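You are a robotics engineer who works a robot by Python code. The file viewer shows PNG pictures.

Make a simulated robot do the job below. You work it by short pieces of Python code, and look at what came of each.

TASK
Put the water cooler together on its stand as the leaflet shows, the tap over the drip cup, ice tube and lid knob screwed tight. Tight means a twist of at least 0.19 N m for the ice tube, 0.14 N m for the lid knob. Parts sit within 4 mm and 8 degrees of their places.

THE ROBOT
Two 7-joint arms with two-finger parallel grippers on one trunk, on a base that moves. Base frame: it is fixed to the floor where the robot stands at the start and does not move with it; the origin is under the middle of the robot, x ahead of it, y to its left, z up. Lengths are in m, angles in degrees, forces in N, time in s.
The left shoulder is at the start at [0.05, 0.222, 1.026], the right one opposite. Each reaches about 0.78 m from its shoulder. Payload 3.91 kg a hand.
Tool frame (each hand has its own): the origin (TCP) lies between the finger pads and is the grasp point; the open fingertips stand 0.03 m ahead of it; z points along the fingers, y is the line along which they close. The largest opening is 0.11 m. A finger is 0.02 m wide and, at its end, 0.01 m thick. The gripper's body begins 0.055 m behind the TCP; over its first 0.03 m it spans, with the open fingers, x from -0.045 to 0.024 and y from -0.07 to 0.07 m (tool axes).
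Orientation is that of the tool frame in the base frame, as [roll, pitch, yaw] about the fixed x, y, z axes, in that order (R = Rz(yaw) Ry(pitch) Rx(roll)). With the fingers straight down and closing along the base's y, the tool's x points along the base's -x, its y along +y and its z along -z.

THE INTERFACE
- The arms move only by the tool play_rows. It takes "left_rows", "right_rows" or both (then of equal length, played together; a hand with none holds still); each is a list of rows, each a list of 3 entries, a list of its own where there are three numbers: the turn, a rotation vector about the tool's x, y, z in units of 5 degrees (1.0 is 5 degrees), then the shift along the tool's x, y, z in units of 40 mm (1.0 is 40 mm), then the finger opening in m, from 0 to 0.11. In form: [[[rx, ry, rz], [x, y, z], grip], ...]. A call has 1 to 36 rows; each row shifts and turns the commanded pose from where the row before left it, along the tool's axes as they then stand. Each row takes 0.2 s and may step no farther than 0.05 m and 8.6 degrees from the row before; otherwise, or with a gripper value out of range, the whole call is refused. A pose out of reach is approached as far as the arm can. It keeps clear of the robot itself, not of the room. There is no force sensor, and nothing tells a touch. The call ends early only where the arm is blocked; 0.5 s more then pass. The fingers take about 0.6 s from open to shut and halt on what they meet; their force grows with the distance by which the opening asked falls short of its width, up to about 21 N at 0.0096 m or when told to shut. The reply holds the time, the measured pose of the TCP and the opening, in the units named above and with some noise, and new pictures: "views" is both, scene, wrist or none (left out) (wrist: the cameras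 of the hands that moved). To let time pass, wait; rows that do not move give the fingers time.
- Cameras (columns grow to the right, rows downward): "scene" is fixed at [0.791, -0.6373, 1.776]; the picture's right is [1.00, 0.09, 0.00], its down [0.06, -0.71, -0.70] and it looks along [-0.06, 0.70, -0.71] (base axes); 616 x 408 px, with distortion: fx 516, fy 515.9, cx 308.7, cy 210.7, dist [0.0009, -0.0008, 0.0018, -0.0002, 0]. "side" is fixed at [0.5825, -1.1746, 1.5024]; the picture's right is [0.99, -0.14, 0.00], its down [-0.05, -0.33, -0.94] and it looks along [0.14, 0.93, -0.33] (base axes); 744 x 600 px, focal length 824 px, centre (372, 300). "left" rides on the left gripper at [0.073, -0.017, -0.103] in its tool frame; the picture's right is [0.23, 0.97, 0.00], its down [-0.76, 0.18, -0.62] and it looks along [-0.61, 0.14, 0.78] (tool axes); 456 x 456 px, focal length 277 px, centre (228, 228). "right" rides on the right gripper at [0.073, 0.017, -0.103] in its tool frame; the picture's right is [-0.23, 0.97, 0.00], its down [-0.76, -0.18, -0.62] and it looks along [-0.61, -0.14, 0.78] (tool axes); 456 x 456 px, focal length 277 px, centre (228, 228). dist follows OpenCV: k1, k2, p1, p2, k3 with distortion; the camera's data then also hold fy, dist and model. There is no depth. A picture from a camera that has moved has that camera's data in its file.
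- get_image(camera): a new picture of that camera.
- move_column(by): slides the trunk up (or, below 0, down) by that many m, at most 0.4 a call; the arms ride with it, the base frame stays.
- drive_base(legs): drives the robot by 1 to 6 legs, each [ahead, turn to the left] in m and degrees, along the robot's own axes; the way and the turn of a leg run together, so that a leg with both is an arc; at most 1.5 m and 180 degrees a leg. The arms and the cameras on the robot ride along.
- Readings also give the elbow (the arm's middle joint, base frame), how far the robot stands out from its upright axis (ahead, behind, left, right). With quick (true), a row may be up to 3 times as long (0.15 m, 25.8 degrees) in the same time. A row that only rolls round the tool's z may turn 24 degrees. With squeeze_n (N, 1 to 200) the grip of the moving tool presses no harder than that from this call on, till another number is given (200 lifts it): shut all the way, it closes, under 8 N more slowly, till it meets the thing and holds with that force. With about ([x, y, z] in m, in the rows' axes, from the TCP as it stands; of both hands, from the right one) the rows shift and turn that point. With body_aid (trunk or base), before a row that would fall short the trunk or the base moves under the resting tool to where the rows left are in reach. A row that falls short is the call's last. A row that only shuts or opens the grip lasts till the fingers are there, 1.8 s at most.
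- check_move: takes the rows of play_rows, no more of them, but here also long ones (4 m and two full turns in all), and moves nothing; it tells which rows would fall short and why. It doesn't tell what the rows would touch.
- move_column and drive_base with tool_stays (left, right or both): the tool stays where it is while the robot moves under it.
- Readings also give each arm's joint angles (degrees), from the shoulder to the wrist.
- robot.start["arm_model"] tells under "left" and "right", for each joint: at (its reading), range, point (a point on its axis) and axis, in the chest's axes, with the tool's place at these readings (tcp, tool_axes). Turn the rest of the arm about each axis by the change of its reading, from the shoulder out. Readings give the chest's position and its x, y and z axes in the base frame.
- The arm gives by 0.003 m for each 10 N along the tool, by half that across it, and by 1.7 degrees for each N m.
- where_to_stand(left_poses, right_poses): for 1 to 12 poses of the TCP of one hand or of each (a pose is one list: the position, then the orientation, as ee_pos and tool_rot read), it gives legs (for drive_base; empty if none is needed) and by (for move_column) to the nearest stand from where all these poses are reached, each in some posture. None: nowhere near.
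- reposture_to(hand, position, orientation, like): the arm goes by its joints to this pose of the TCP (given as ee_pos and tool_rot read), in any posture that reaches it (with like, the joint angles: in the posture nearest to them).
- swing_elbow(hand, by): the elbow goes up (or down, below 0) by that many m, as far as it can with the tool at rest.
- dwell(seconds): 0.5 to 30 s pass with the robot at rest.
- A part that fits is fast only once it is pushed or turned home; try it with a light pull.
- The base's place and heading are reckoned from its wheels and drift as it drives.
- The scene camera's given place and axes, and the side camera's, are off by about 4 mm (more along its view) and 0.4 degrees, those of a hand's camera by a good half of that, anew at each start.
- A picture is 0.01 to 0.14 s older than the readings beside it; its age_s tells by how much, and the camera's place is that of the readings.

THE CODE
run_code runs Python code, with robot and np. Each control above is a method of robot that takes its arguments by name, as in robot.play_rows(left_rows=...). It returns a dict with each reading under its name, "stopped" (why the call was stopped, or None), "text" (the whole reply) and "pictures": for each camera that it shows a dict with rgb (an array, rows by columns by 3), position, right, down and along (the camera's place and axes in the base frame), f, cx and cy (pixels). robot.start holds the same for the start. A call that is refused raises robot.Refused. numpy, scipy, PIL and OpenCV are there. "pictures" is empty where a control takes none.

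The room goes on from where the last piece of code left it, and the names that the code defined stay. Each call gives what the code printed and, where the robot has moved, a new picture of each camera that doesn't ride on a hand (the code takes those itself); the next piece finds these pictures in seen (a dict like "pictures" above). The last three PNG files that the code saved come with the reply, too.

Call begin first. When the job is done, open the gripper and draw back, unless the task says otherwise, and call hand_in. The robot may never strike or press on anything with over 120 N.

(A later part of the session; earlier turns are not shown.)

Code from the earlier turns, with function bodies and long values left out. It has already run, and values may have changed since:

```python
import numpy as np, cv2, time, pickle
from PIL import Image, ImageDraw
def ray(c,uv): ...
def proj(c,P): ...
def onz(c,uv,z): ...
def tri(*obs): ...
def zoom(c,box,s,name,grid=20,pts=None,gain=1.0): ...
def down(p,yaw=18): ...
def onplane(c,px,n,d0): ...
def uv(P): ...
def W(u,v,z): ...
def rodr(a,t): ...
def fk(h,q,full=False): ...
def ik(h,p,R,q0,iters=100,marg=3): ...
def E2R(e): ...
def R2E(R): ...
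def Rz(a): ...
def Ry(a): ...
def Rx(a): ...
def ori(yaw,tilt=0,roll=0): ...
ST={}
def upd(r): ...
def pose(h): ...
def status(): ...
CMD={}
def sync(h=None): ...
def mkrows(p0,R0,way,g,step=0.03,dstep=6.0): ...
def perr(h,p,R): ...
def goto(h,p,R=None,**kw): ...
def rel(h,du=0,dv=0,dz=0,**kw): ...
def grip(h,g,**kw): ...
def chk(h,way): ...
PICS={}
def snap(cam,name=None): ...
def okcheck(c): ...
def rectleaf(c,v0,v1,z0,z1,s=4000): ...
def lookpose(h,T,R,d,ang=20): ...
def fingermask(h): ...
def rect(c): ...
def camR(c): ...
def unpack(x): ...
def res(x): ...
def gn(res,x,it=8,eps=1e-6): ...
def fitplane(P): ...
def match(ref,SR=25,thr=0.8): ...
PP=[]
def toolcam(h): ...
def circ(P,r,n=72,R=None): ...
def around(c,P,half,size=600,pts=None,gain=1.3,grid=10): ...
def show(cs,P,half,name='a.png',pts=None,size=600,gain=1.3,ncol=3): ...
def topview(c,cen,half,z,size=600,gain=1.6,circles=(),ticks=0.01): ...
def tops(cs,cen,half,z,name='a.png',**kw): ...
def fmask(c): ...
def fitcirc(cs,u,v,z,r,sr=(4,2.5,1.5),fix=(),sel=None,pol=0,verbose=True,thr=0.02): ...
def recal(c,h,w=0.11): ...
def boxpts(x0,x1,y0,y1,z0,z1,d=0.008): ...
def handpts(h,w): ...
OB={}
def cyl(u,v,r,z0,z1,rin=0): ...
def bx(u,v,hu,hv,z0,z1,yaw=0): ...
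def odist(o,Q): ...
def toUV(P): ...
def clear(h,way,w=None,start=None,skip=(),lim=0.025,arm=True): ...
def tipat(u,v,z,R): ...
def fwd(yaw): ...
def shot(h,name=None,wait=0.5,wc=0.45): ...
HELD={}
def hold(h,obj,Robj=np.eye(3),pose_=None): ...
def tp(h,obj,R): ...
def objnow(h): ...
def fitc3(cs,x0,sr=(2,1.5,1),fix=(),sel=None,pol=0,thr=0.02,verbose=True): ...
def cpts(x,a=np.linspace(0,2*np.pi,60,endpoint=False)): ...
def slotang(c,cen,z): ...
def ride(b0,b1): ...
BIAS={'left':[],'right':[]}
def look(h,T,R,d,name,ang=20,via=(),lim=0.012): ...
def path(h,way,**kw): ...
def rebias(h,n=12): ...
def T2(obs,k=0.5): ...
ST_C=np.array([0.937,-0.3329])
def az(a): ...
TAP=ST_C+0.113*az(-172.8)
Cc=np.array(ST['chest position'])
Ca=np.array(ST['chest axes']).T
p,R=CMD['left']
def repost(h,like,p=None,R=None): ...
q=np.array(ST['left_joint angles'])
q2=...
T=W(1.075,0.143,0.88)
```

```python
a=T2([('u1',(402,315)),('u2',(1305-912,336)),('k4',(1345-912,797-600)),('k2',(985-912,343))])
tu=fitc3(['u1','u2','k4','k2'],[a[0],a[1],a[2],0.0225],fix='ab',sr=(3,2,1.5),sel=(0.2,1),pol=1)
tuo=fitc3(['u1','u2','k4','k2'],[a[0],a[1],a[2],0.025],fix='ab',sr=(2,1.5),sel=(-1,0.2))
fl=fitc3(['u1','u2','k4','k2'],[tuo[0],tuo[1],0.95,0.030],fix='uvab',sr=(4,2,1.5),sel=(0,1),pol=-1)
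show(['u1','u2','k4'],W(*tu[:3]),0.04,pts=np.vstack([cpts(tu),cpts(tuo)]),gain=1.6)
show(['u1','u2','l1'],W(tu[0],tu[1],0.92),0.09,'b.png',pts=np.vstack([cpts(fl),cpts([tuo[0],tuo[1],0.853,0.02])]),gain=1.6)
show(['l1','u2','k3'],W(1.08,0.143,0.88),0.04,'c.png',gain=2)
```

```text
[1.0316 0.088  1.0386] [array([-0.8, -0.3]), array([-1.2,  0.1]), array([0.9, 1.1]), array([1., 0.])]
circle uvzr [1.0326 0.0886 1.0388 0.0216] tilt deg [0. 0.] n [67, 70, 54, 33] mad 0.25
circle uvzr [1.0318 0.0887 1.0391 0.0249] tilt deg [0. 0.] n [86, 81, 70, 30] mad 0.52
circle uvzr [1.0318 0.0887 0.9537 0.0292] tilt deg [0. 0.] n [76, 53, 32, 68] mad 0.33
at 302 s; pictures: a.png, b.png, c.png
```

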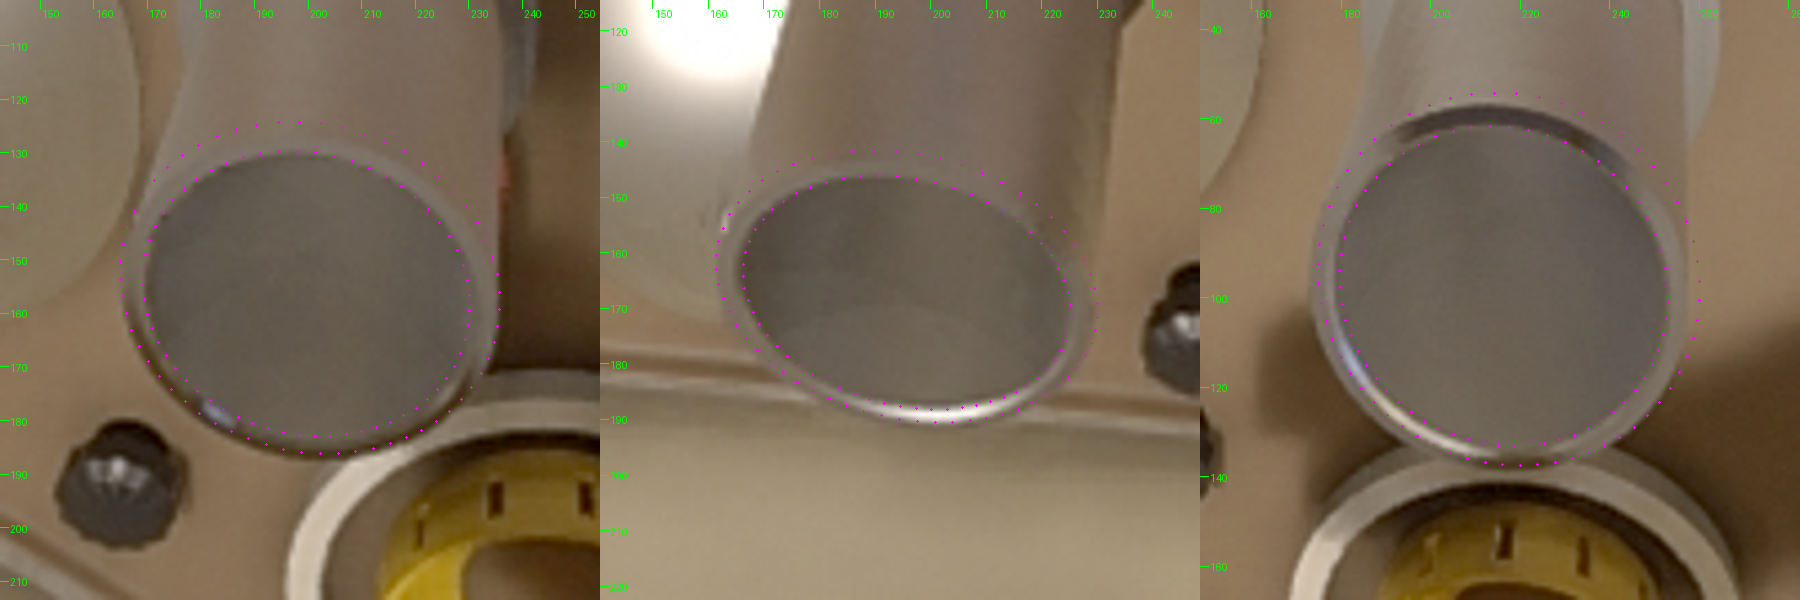

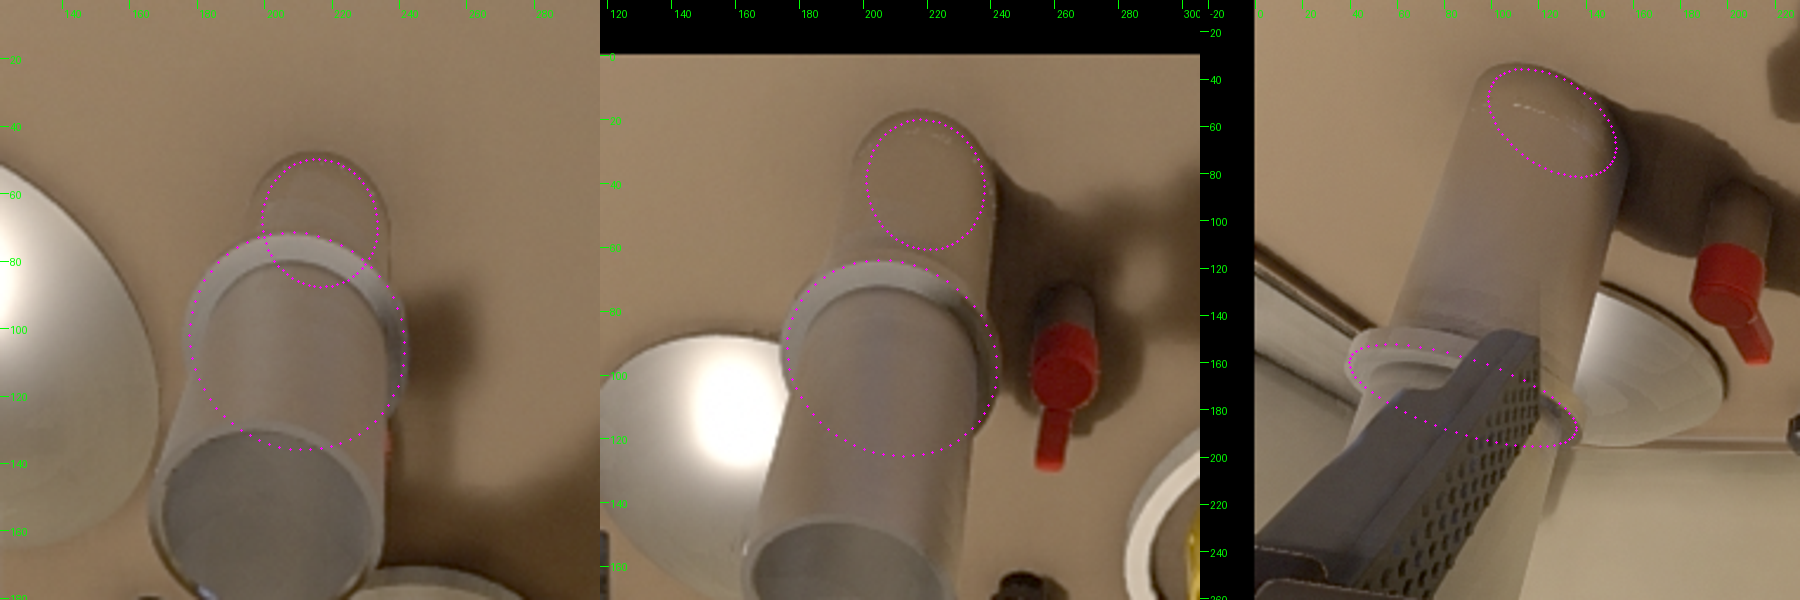

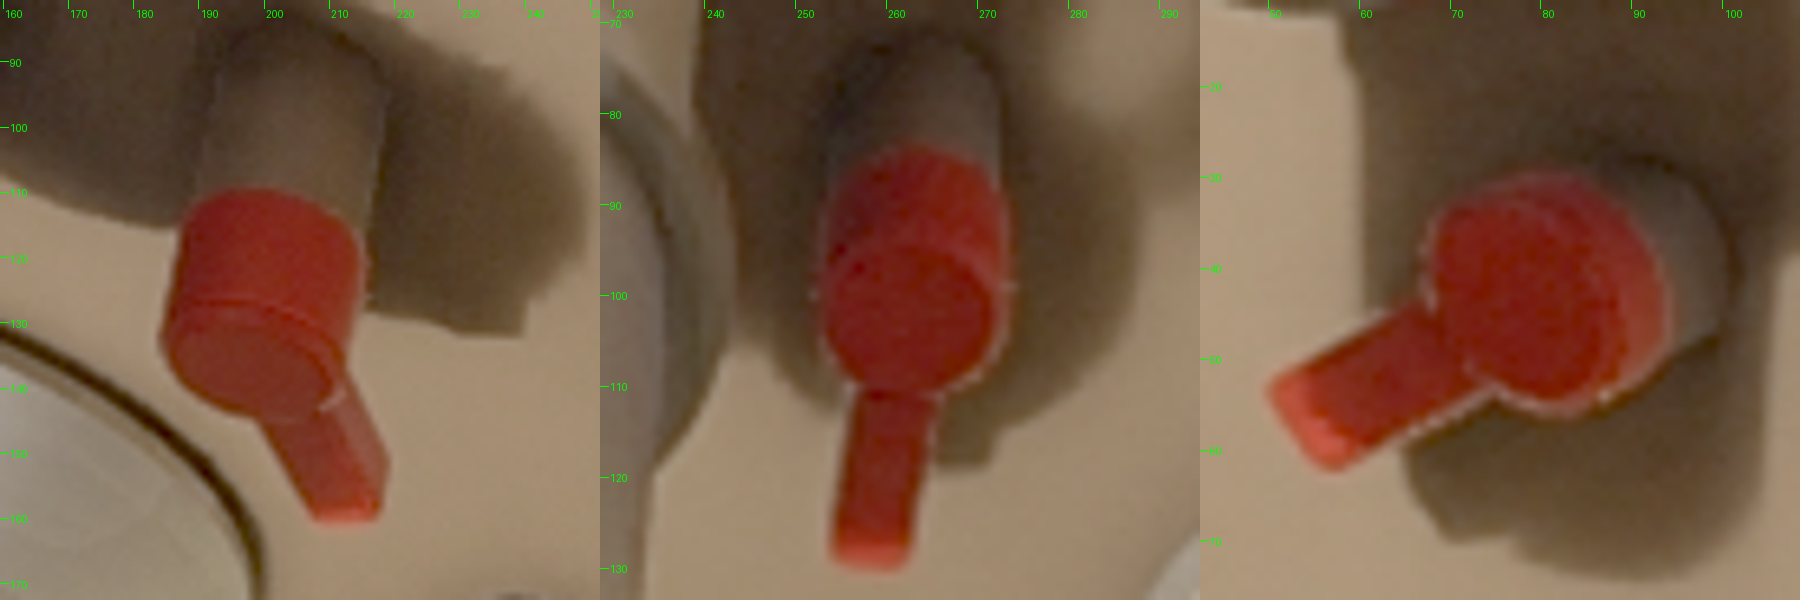

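```python
TU=np.array([1.0322,0.0886]); OB['tube']=cyl(*TU,0.0242,0.85,1.039); OB['flange']=cyl(*TU,0.031,0.94,0.956)
Rg=ori(25,0); pg=W(*TU,1.025)
way=[(W(0.96,0.19,1.05),ori(-15,25)),(W(0.98,0.15,1.12),ori(10,10)),(pg+W(0,0,0.06),Rg)]
clear('left',way+[(pg,Rg)]); path('left',way); grip('left',0.08); rebias('left')
c=shot('left','u3'); print(c['dev'])
t_=fitc3([c],[*TU,1.039,0.0218],fix='zrab',sr=(3,2,1.5),sel=(0.0,1),pol=1)
show([c],W(*TU,1.039),0.05,pts=cpts([*TU,1.039,0.024]),size=700)
```

```text
clear mm: {'tube-fing': 23}
left at [1.0329 0.0872 1.0841] err mm [ 0.7 -1.4 -0.9] deg [-0.2 -0.2  0.3] w 0.1099 q [ 116   59 -113   64  102  -96   28]
left width 0.0801
rebias left 7 [ 0.5   0.56 -0.42  0.05 -0.06  0.03] sd [1.06 1.54 0.79 0.13 0.09 0.12]
[ 0.1 -1.4 -1. ]
circle uvzr [1.0312 0.0897 1.039  0.0218] tilt deg [0. 0.] n [61] mad 0.47
at 306 s; pictures: scene, side, a.png
```

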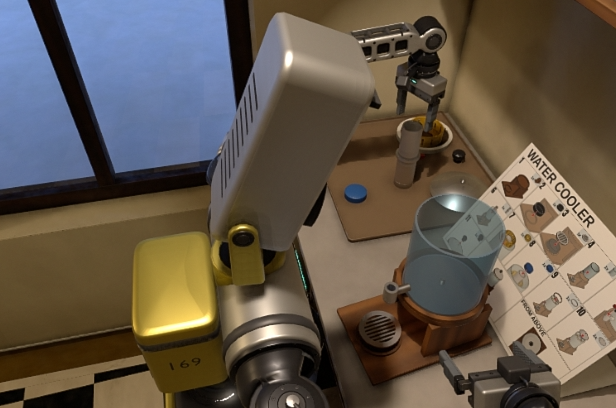

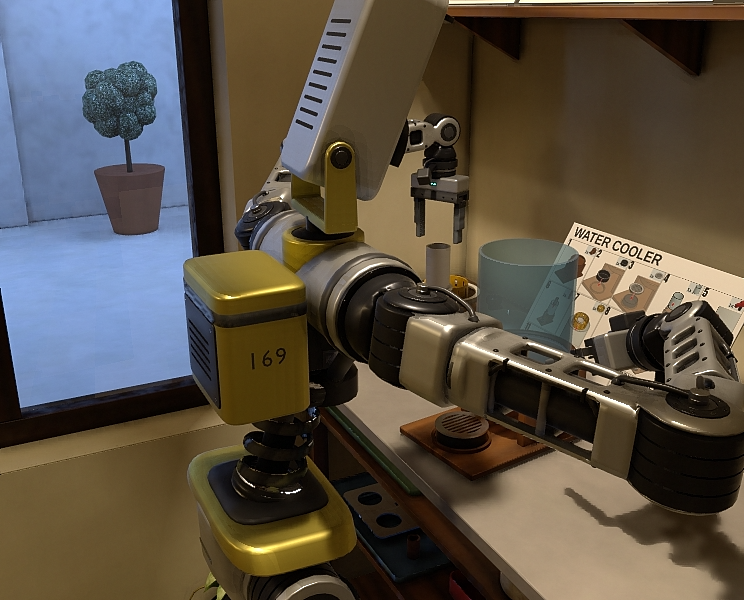

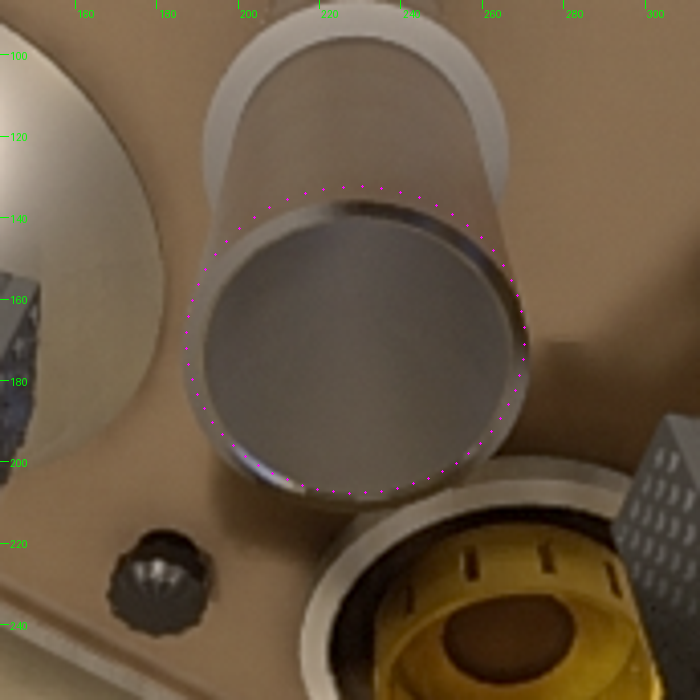

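```python
tuo=fitc3(['u1','u2','u3','k4','k2'],[TU[0],TU[1],1.0415,0.024],fix='ab',sr=(1.5,1.2,1))
tui=fitc3(['u1','u2','u3','k4','k2'],[tuo[0],tuo[1],tuo[2],0.021],fix='ab',sr=(1.2,1),pol=1)
show(['u1','u2','u3'],W(*tuo[:3]),0.035,pts=np.vstack([cpts(tuo),cpts(tui)]),gain=1.6)
TU=(tuo[:2]+tui[:2])/2; pg=W(*TU,1.025)
goto('left',pg,Rg,step=0.015); grip('left',0.0,squeeze_n=16)
hold('left',W(*TU,0.853))
rel('left',dz=0.03,step=0.01)
c=shot('left','u4'); print(c['dev'])
zoom(c,(0,0,456,300),3,'b.png',gain=1.5,pts=proj(c,np.vstack([cpts([*TU,tuo[2]+0.03,0.024]),cpts([*TU,0.9537+0.03,0.0295])])))
```

```text
circle uvzr [1.0321 0.0883 1.0415 0.0241] tilt deg [0. 0.] n [114, 98, 88, 88, 41] mad 0.36
circle uvzr [1.0327 0.0888 1.0394 0.0215] tilt deg [0. 0.] n [75, 85, 67, 101, 23] mad 0.42
left at [1.0318 0.0874 1.0252] err mm [-0.6 -1.2  0.2] deg [-0.1 -0.2 -0.2] w 0.0801 q [ 112   61 -116   67  102  -87   28]
left width 0.0497
left at [1.032  0.0889 1.0548] err mm [-0.4  0.4 -0.2] deg [-0.1  0.1 -0.2] w 0.0497 q [ 114   60 -114   65  102  -92   28]
[-0.6  0.6 -0.3]
at 310 s; pictures: scene, side, a.png, b.png
```

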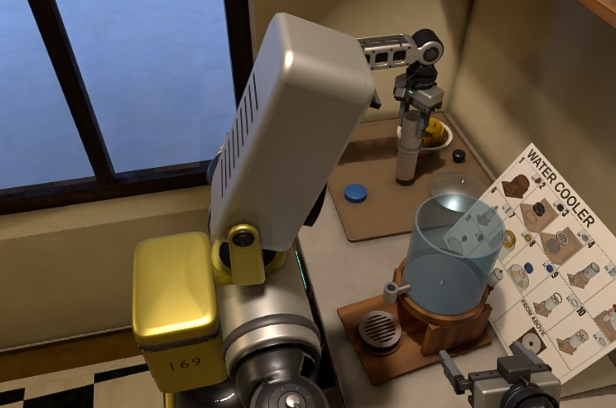

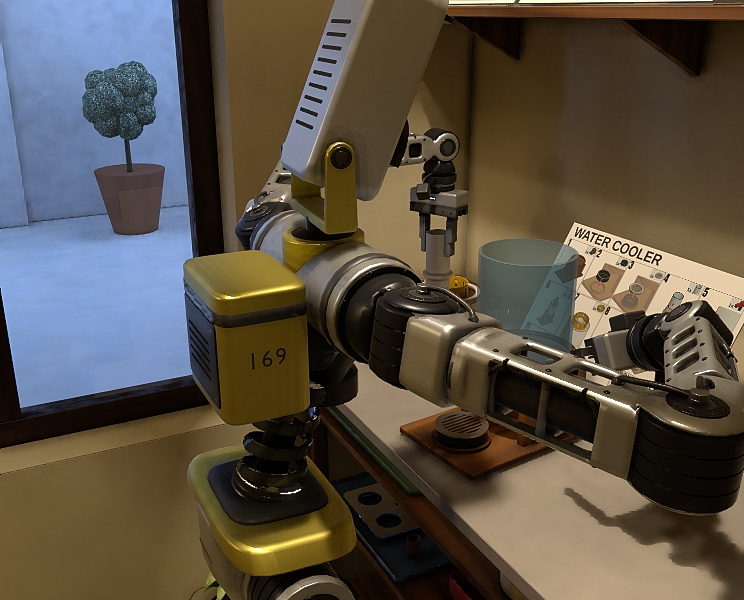

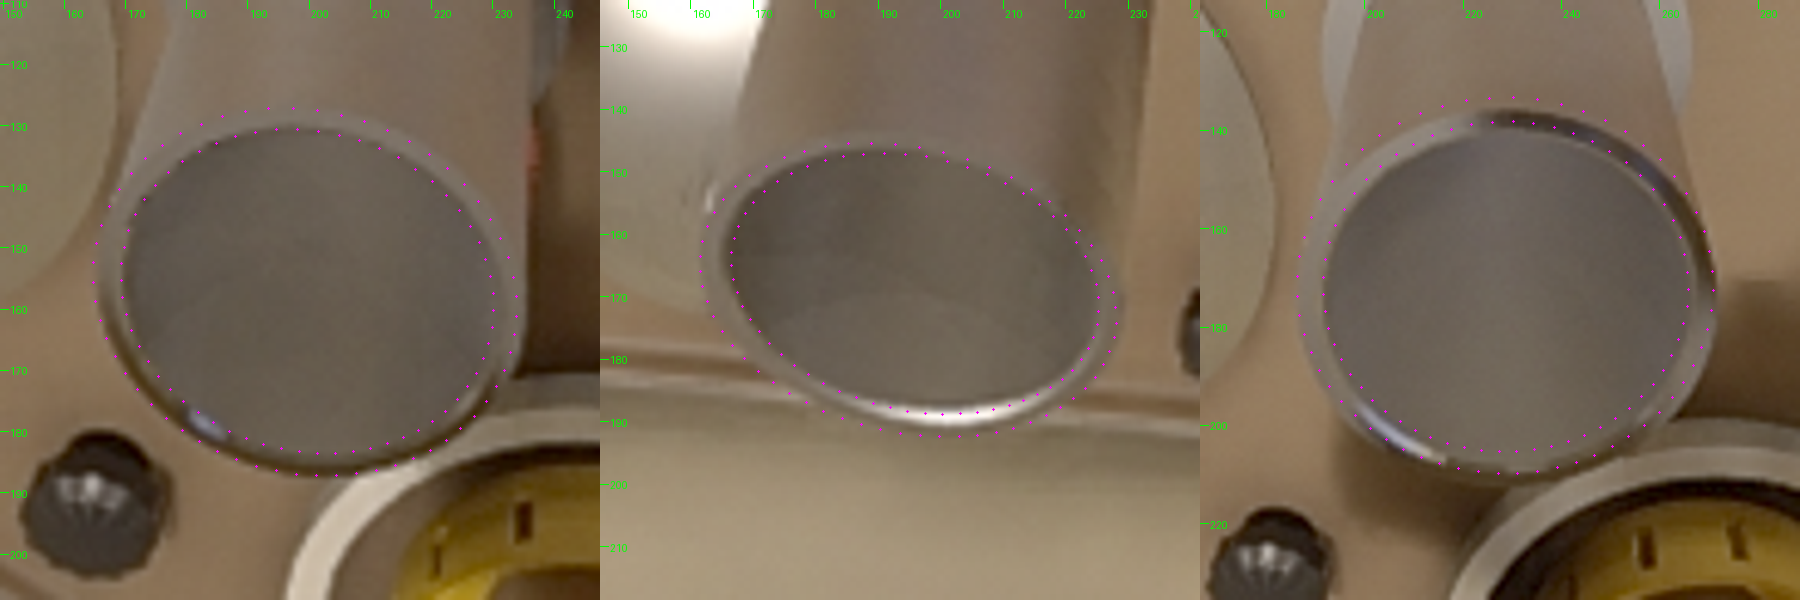

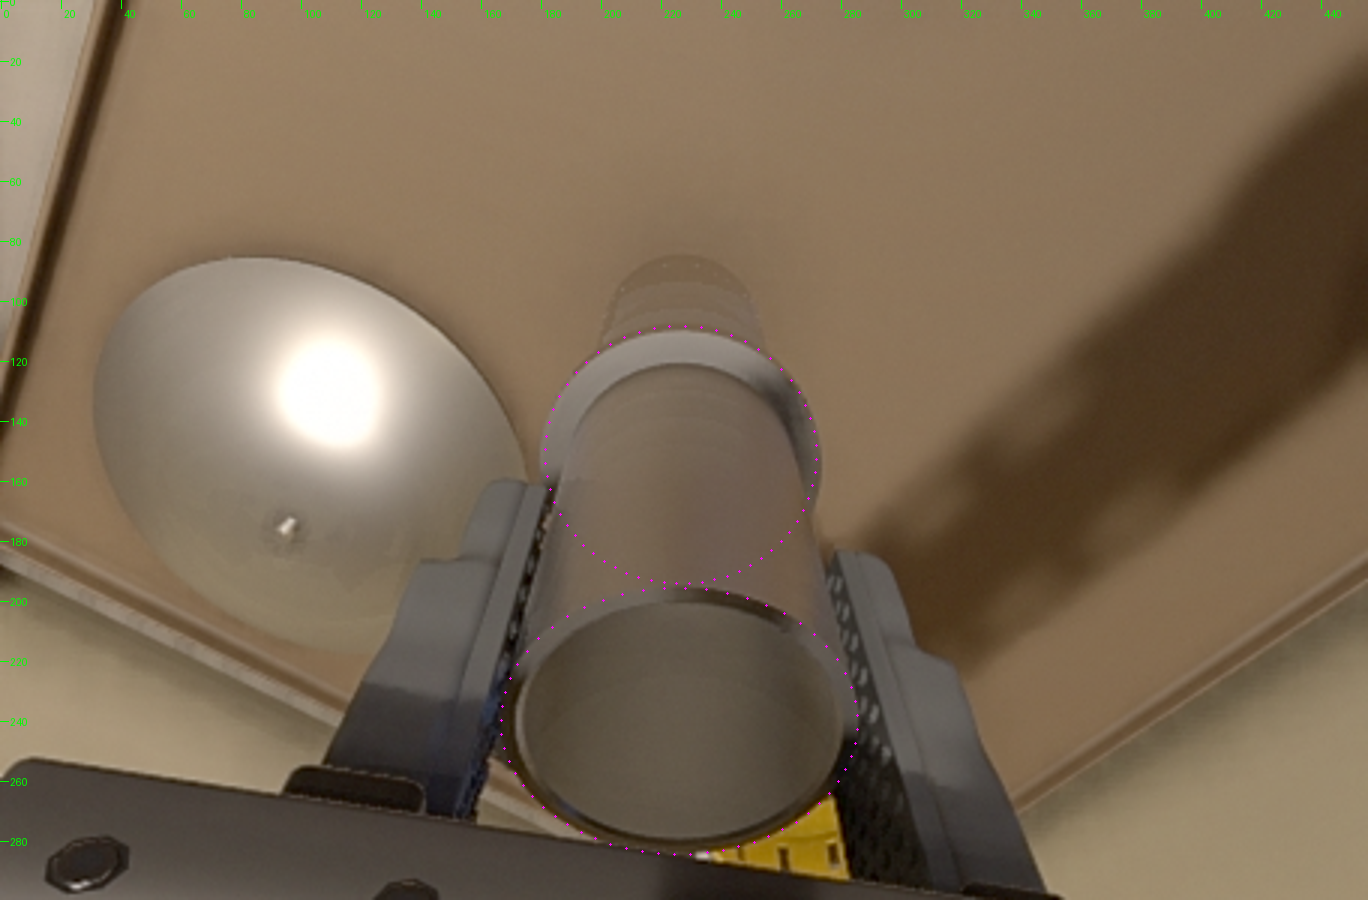

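```python
del OB['tube'],OB['flange']
TU=np.array([0.925,0.265]); Rp=ori(45,0)
way=[tp('left',W(0.98,0.10,0.885),Rg),tp('left',W(*TU,0.885),Rp),tp('left',W(*TU,0.86),Rp)]
clear('left',way,0.05); path('left',way,step=0.02)
path('left',[tp('left',W(*TU,0.8525),Rp)],step=0.002)
grip('left',0.06); grip('left',0.08)
c=shot('left','u5')
rel('left',dz=0.07,step=0.015)
c=shot('left','u6')
OB['tube']=cyl(*TU,0.025,0.85,1.042); OB['flange']=cyl(*TU,0.031,0.94,0.958)
show(['u5','u6'],W(*TU,1.0),0.06,pts=np.vstack([cpts([*TU,1.0415,0.0243]),cpts([*TU,0.955,0.03])]))
grip('left',0.06)
T=W(1.075,0.143,0.885)
look('left',T,ori(45,25),0.2,'l2',ang=20,via=[(W(0.98,0.14,1.1),ori(40,10))])
look('left',T,ori(0,40),0.19,'l3',ang=22)
look('left',T,ori(80,40),0.19,'l4',ang=22)
show(['l2','l3','l4'],W(1.08,0.143,0.88),0.04,'c.png',gain=2)
```

```text
clear mm: {}
left at [0.9246 0.2644 1.0313] err mm [-0.4 -0.6 -0.7] deg [ 0.   0.3 -0.1] w 0.0497 q [ 115   76 -116   51   95  -93   19]
left at [0.924  0.2649 1.0256] err mm [-1.  -0.1  1.1] deg [ 0.1  0.3 -0.1] w 0.0497 q [ 114   76 -116   51   96  -92   19]
left width 0.0598
left width 0.0794
left at [0.9238 0.2642 1.0965] err mm [-1.2 -0.8  2. ] deg [ 0.1  0.3 -0. ] w 0.0794 q [ 121   73 -112   46   90 -102   17]
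left width 0.0595
clear mm: {'tube-fing': 23}
left at [1.0396 0.1329 0.9653] err mm [-0.9  0.4  1.4] deg [-0.2  0.1 -0.1] w 0.0595 q [ 105   71 -118   84   74  -64   64]
clear mm: {'tube-body': 22, 'lever-fing': 23}
left at [1.0296 0.1592 0.943 ] err mm [ 0.3 -0.8  0.8] deg [-0.1 -0.  -0.1] w 0.0595 q [  98   86 -116   84   95  -32   -4]
clear mm: {'lever-fing': 19}
left at [1.0488 0.1    0.9422] err mm [-1.5 -1.  -0. ] deg [ 0.1 -0.3  0. ] w 0.0595 q [  94   56 -114   81   56  -83  114]
at 329 s; pictures: scene, side, a.png, c.png
```

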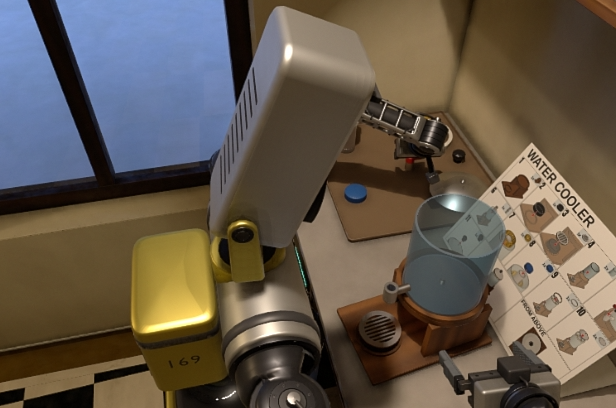

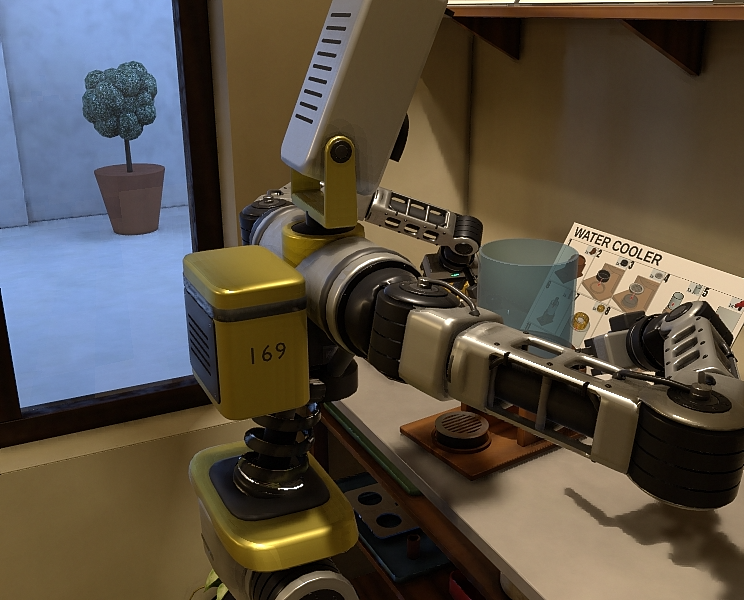

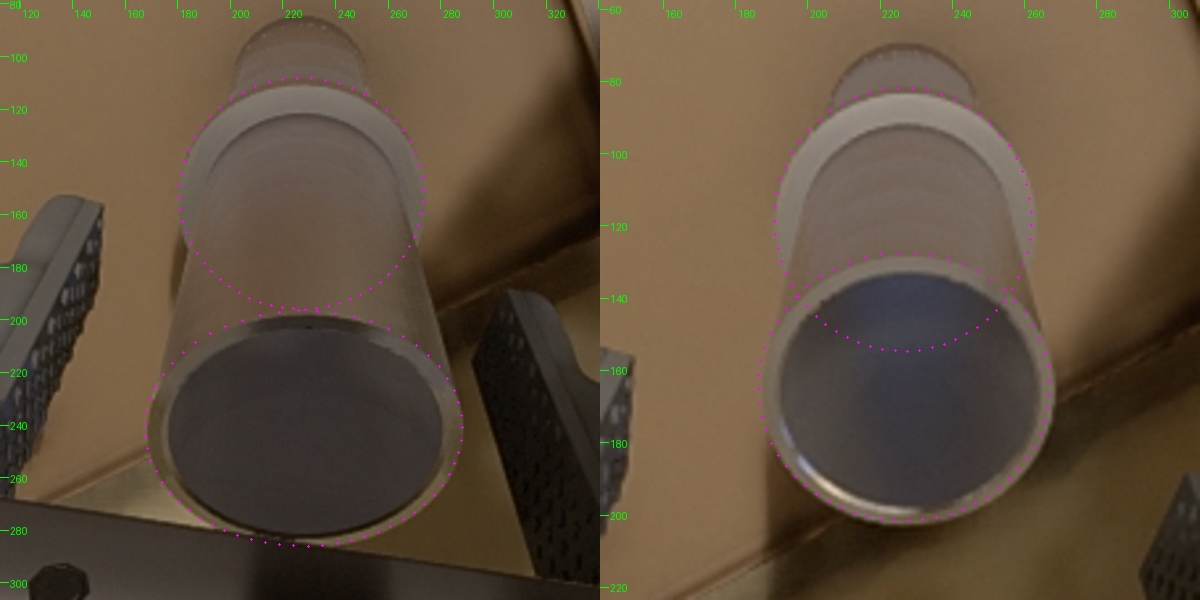

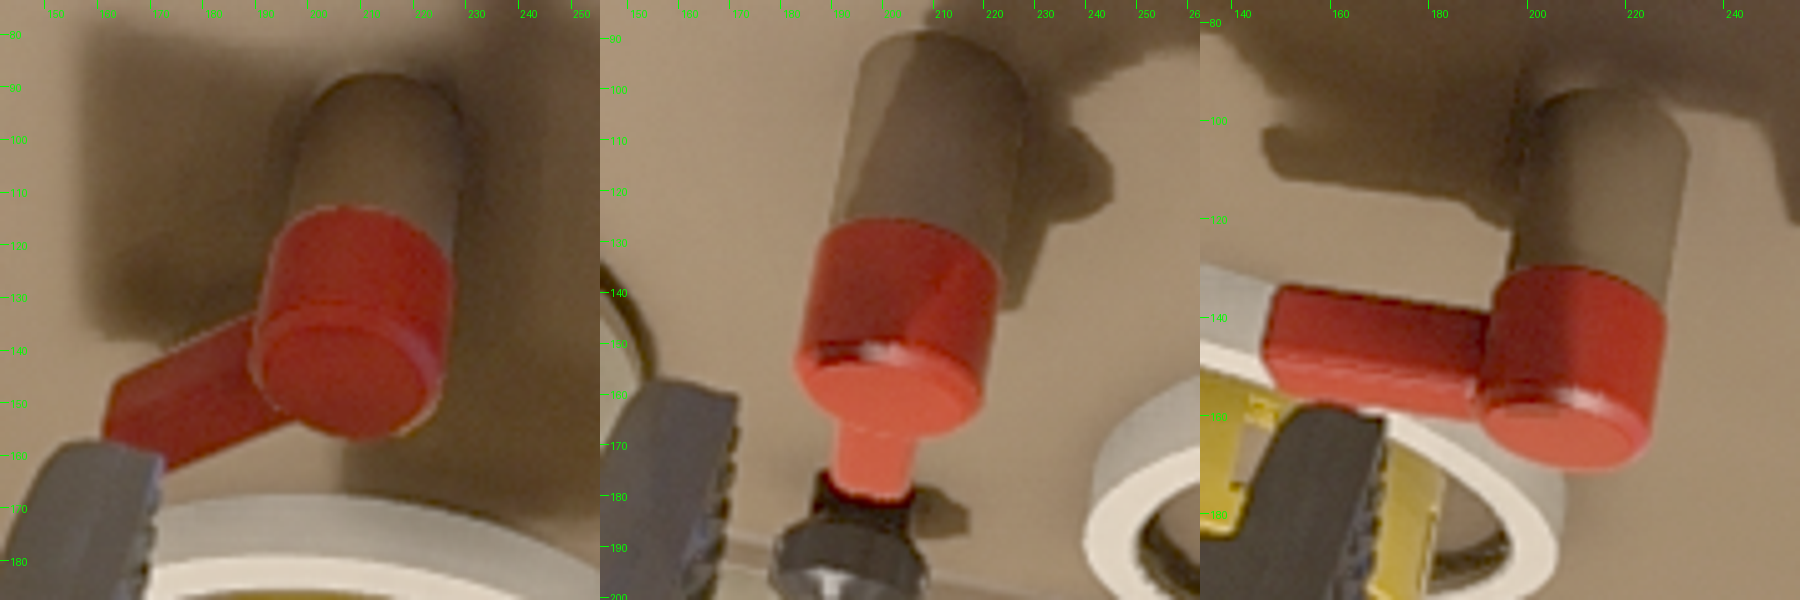

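```python
LL=['l1','l2','l3','l4']
P,e=tri((PICS['l2'],(197,145.5)),(PICS['l3'],(201,160.5)),(PICS['l4'],(207.5,164))); print(uv(P),e); a=uv(P)
def redimg(c):
    c=dict(PICS[c] if isinstance(c,str) else c); f=c['rgb'].astype(float); s=np.clip((f[...,0]-f[...,1])/(f[...,0]+f[...,1]+10)*400,0,255); c['rgb']=np.dstack([s]*3).astype(np.uint8); return c
LR=[redimg(n) for n in LL]
hb=fitc3(LR,[a[0],a[1],a[2]-0.018,0.0115],fix='ab',sr=(3,2,1.5),sel=(0.1,1),pol=-1,thr=0.08)
ht=fitc3(LR,[hb[0],hb[1],a[2]-0.001,0.011],fix='uvab',sr=(2,1.5),sel=(-1,0),pol=-1,thr=0.08)
P,e=tri((PICS['l1'],(212.5,159.5)),(PICS['l3'],(198,180)),(PICS['u2'],(258.3,129.3)),(PICS['k3'],(53.5,57.5))); print(uv(P),e,np.degrees(np.arctan2(uv(P)[1]-hb[1],uv(P)[0]-hb[0])))
show(['l2','l3','l4'],W(1.08,0.143,0.88),0.04,'c.png',gain=2,pts=np.vstack([cpts(hb)[::2],cpts(ht)[::2],cpts([hb[0],hb[1],0.853,0.0115])[::2]]))
LV=hb[:2]; Rg=ori(5,0); pg=tipat(*LV,0.881,Rg)
way=[(W(1.04,0.12,1.0),ori(30,15)),(pg+W(0,0,0.04),Rg),(pg,Rg),(pg,ori(-70,0)),(pg,ori(-145,0))]
clear('left',way,0.045,skip=('lever',)); chk('left',way)
```

```text
[1.0716 0.1411 0.8978] [array([ 6.5, -0. ]), array([-3.5,  0.9]), array([-4.5, -1.3])]
circle uvzr [1.0696 0.1426 0.8802 0.0113] tilt deg [0. 0.] n [73, 75, 75, 75] mad 0.37
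circle uvzr [1.0696 0.1426 0.898  0.0103] tilt deg [0. 0.] n [68, 73, 71, 80] mad 0.28
[1.106  0.1431 0.8963] [array([0.3, 0.8]), array([-0.7, -0.9]), array([ 1.1, -0.1]), array([-0.6, -0.8])] 0.7044258805801706
clear mm: {}
32 every row is in reach
at 329 s; pictures: scene, side, c.png
```

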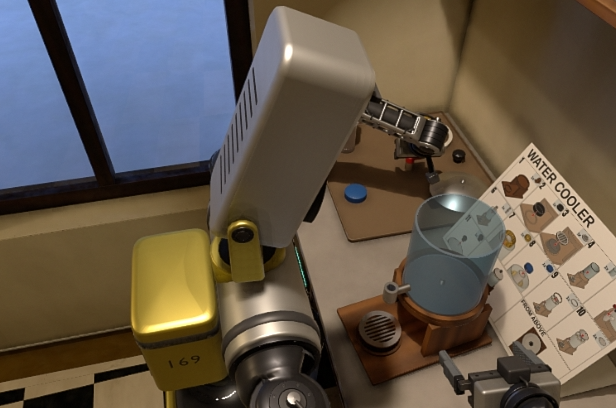

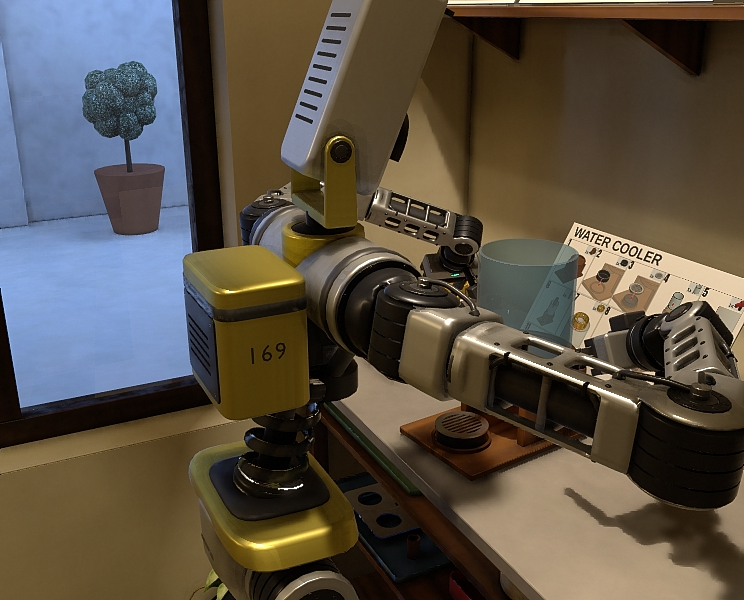

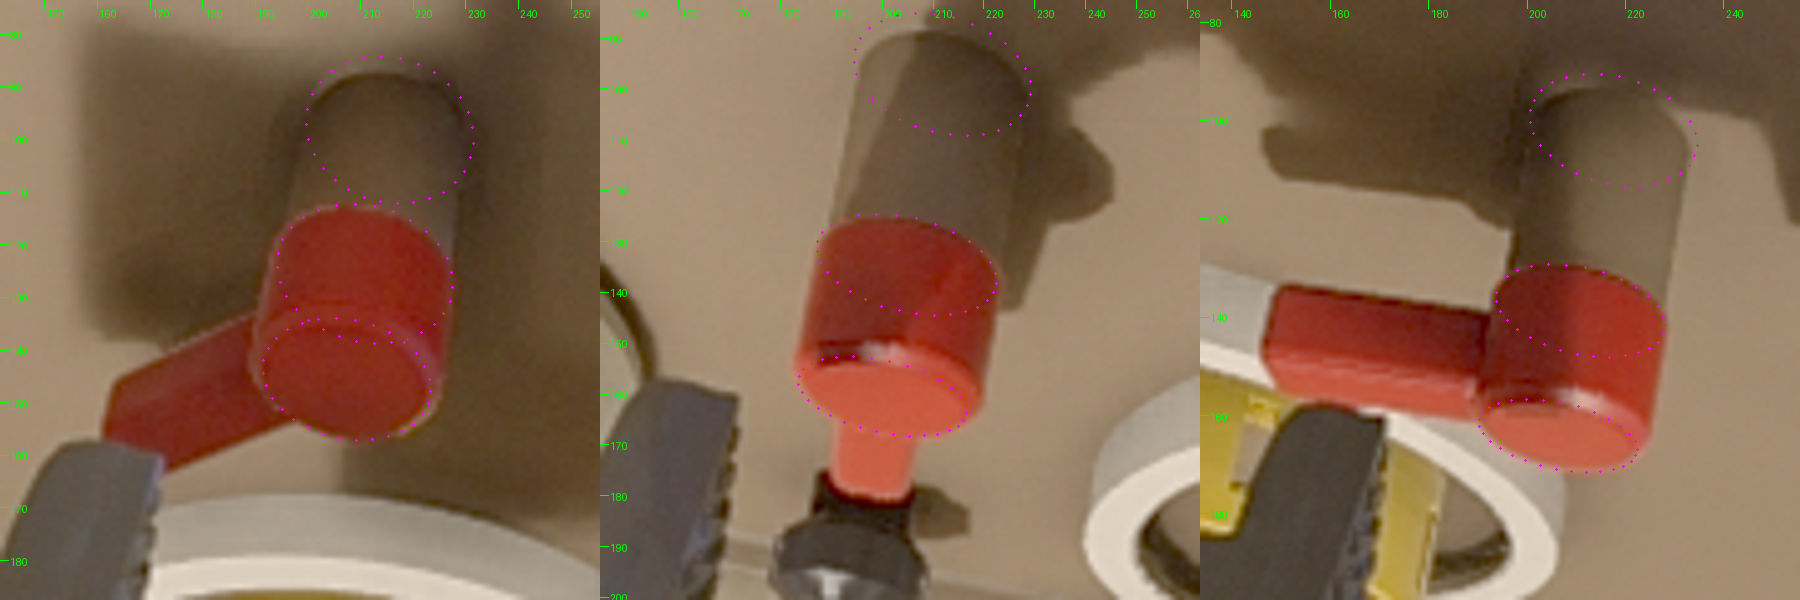

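```python
pg=tipat(*LV,0.8825,Rg)
path('left',[(W(1.04,0.12,1.0),ori(30,15)),(pg+W(0,0,0.03),Rg)],g=0.045)
c=shot('left','l5'); print(c['dev']); h_=fitc3([redimg(c)],[*LV,0.898,0.0103],fix='zrab',sr=(3,1.5),sel=(-1,0.1),pol=-1,thr=0.08)
goto('left',pg,Rg,step=0.008)
grip('left',0.0,squeeze_n=12)
c2=shot('left','l6')
rel('left',dz=0.010,step=0.003)
c3=shot('left','l7'); print(c3['dev'])
show([c,c2,c3],W(*LV,0.885),0.04,'c.png',gain=2,pts=np.vstack([cpts(ht)[::2],cpts([hb[0],hb[1],0.855,0.011])[::2]]))
```

```text
left at [1.0688 0.1428 0.9444] err mm [-0.8  0.2  1.9] deg [-0.1 -0.  -0.2] w 0.0449 q [  90   50 -105   35  103  -81  -11]
[-1.1  0.6  1.5]
circle uvzr [1.0717 0.1425 0.898  0.0103] tilt deg [0. 0.] n [38] mad 0.4
left at [1.0677 0.1422 0.9123] err mm [-1.8 -0.4 -0.2] deg [-0.2 -0.3 -0.1] w 0.0449 q [  85   48 -104   32  104  -78  -12]
left width 0.0232
left at [1.0686 0.1425 0.9227] err mm [-1.  -0.1  0.2] deg [-0.2  0.4 -0.2] w 0.0232 q [  86   49 -104   33  103  -79  -11]
[-0.6 -0.3  0.1]
at 338 s; pictures: scene, side, c.png
```

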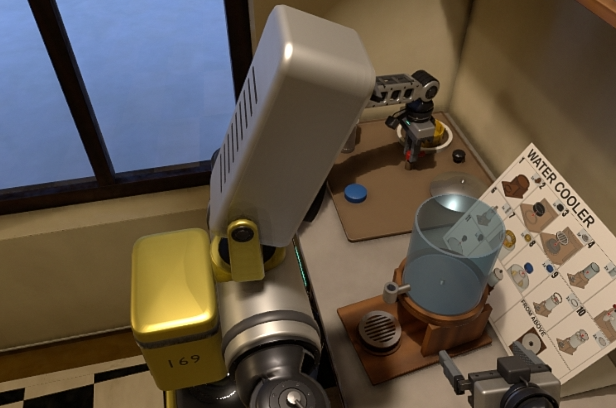

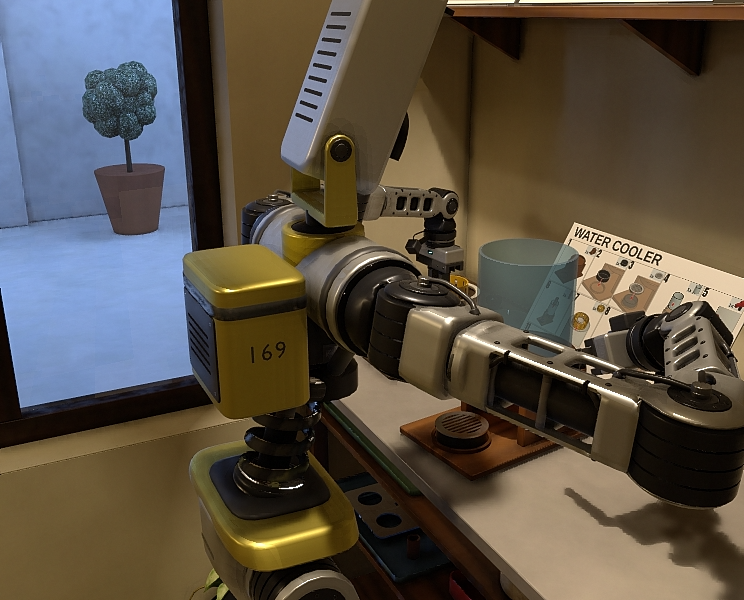

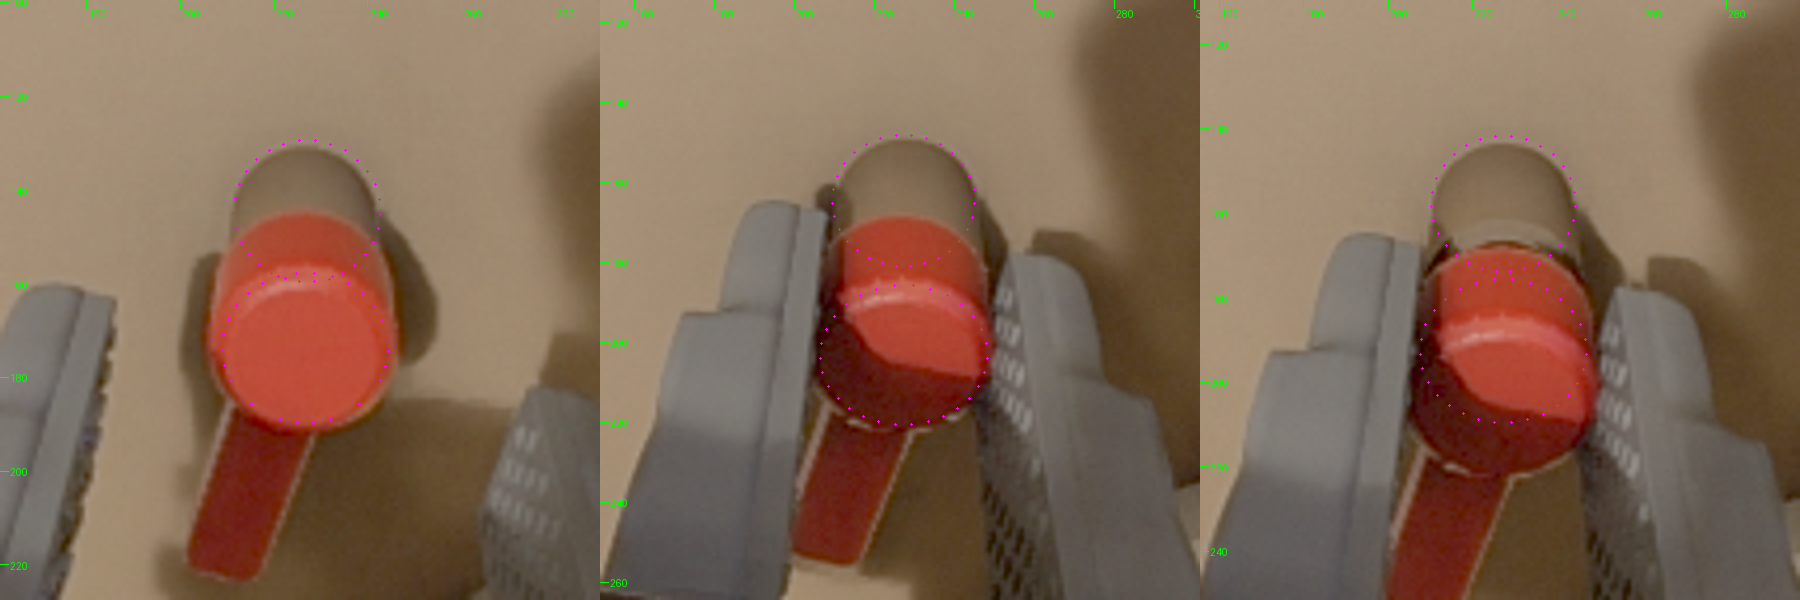

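```python
h_=fitc3([redimg(c3)],[LV[0]+0.001,LV[1],0.908,0.0103],fix='zrab',sr=(3,1.5),sel=(-1,-0.2),pol=-1,thr=0.08)
off=c3['R'].T@(W(*h_[:3])-c3['tcp']); print('in hand',off*1000)
HELD['left']=(np.array([off[0]*0.7,0.0,off[2]]),np.eye(3)); o=objnow('left'); print(o)
way=[tp('left',W(*o),ori(y,0)) for y in np.linspace(5,-145,16)[1:]]
path('left',way,dstep=5)
c=shot('left','l8'); print(c['dev'])
rel('left',dz=-0.0098,step=0.003)
grip('left',0.045)
rel('left',dz=0.035,step=0.01)
c2=shot('left','l9')
show([c,c2],W(*LV,0.885),0.05,'c.png',gain=2,pts=np.vstack([cpts(ht)[::2],cpts([hb[0],hb[1],0.855,0.011])[::2]]))
```

```text
circle uvzr [1.0707 0.1425 0.908  0.0103] tilt deg [0. 0.] n [43] mad 0.22
in hand [-1.5357 -0.0658 14.5659]
[1.0706 0.1427 0.9079]
left at [1.0699 0.1433 0.9235] err mm [-1.6 -0.   1. ] deg [ 0.2  0.1 -0.2] w 0.0232 q [  85   48  -99   31   99  -80 -162]
[-1.  -0.2  0.8]
left at [1.0725 0.1441 0.9125] err mm [ 0.9  0.8 -0.2] deg [ 0.1  0.2 -0.1] w 0.0232 q [  83   47  -98   29   99  -80 -163]
left width 0.045
left at [1.0697 0.1444 0.9466] err mm [-1.8  1.1 -1.1] deg [ 0.1  0.2 -0.1] w 0.045 q [  88   49 -100   33   99  -83 -161]
at 348 s; pictures: scene, side, c.png
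```

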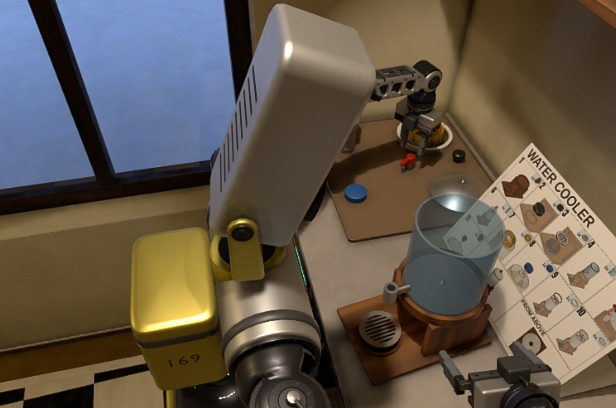

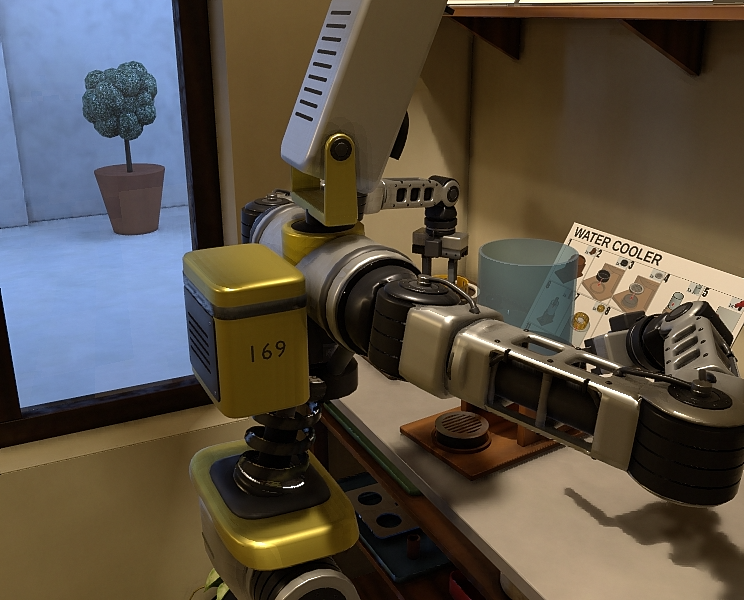

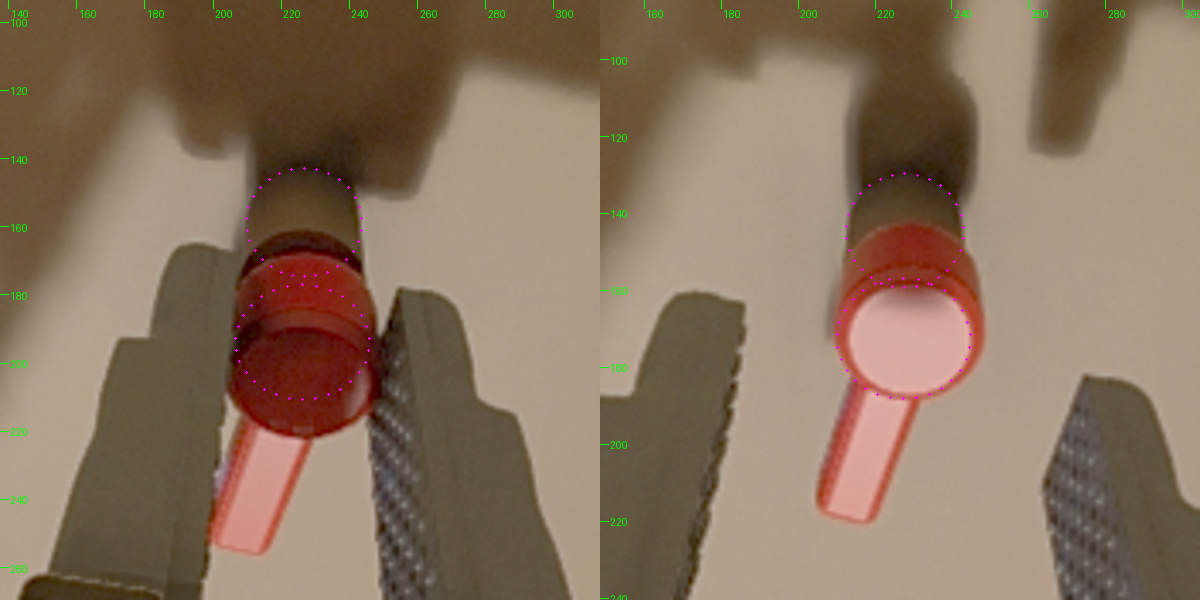

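```python
path('left',[(W(1.04,0.11,1.0),ori(-100,0)),(W(0.95,0.0,1.08),ori(-20,10))])
T=W(*TAP,1.023)
look('left',T,ori(-60,25),0.21,'p1',ang=20,via=[(W(0.82,-0.16,1.12),ori(-40,20))])
look('left',T,ori(-20,15),0.21,'p2',ang=22)
for tilt in (15,20,25):
    Rp=ori(7.2,tilt); pp=tipat(*TAP,1.0275,Rp); wy=[(pp+W(0,0,0.04),Rp),(pp,Rp)]
    clear('left',wy,0.023); chk('left',wy)
goto('left',W(0.82,-0.14,1.12),ori(-20,15))
look('right',T,ori(70,25),0.21,'p3',ang=20,via=[(W(0.84,-0.53,1.11),ori(75,40))])
look('right',T,ori(100,35),0.22,'p4',ang=20)
PP=[n for n in ['p1','p2','p3','p4'] if n in PICS]
to=fitc3(PP,[*TAP,1.023,0.013],fix='ab',sr=(5,3,2,1.5),sel=(-1,0.2)); ti=fitc3(PP,[to[0],to[1],to[2],0.0074],fix='ab',sr=(2,1.5),pol=1,sel=(0,1))
show(PP,W(*to[:3]),0.03,pts=np.vstack([cpts(to)[::2],cpts(ti)[::3]]),gain=1.6,ncol=2,size=700)
print(np.degrees(np.arctan2(to[1]-ST_C[1],to[0]-ST_C[0])))
```

```text
left at [0.9494 0.0009 1.0814] err mm [-0.6  0.9  1.4] deg [ 0.2  0.2 -0.1] w 0.045 q [107  80 -91 106  96 -94   8]
clear mm: {'tank-fing': 7, 'tank-body': 22}
too close, skipped p1
clear mm: {'tank-body': 21}
left at [ 0.8013 -0.3206  1.1095] err mm [-2.   0.5 -0.6] deg [0.3 0.1 0.3] w 0.045 q [121  32 -87 138 107 -83  87]
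clear mm: {'tap-fing': 2, 'tank-body': 17}
5 every row is in reach
clear mm: {'tap-fing': 1, 'tank-body': 25}
5 every row is in reach
clear mm: {'tap-fing': 1}
5 every row is in reach
CHECK FAILED left hand would fall short: row 5 (row 5: joint 4 at its end (1 is at the shoulder); short by 0.026 m and 0.0 degrees; another posture of the arm reaches the last pose; with body_aid the robot looks for a place from which the rows are in reach)
Traceback (most recent call last):
  File "code68", line 9, in <module>
    goto('left',W(0.82,-0.14,1.12),ori(-20,15))
    ~~~~^^^^^^^^^^^^^^^^^^^^^^^^^^^^^^^^^^^^^^^
  File "code50", line 4, in path
    r=_path0(h,way,**kw); e,a=perr(h,*CMD[h]); BIAS[h].append(np.r_[e*1000,a]); return r
RuntimeError: check
at 356 s; pictures: scene, side
```

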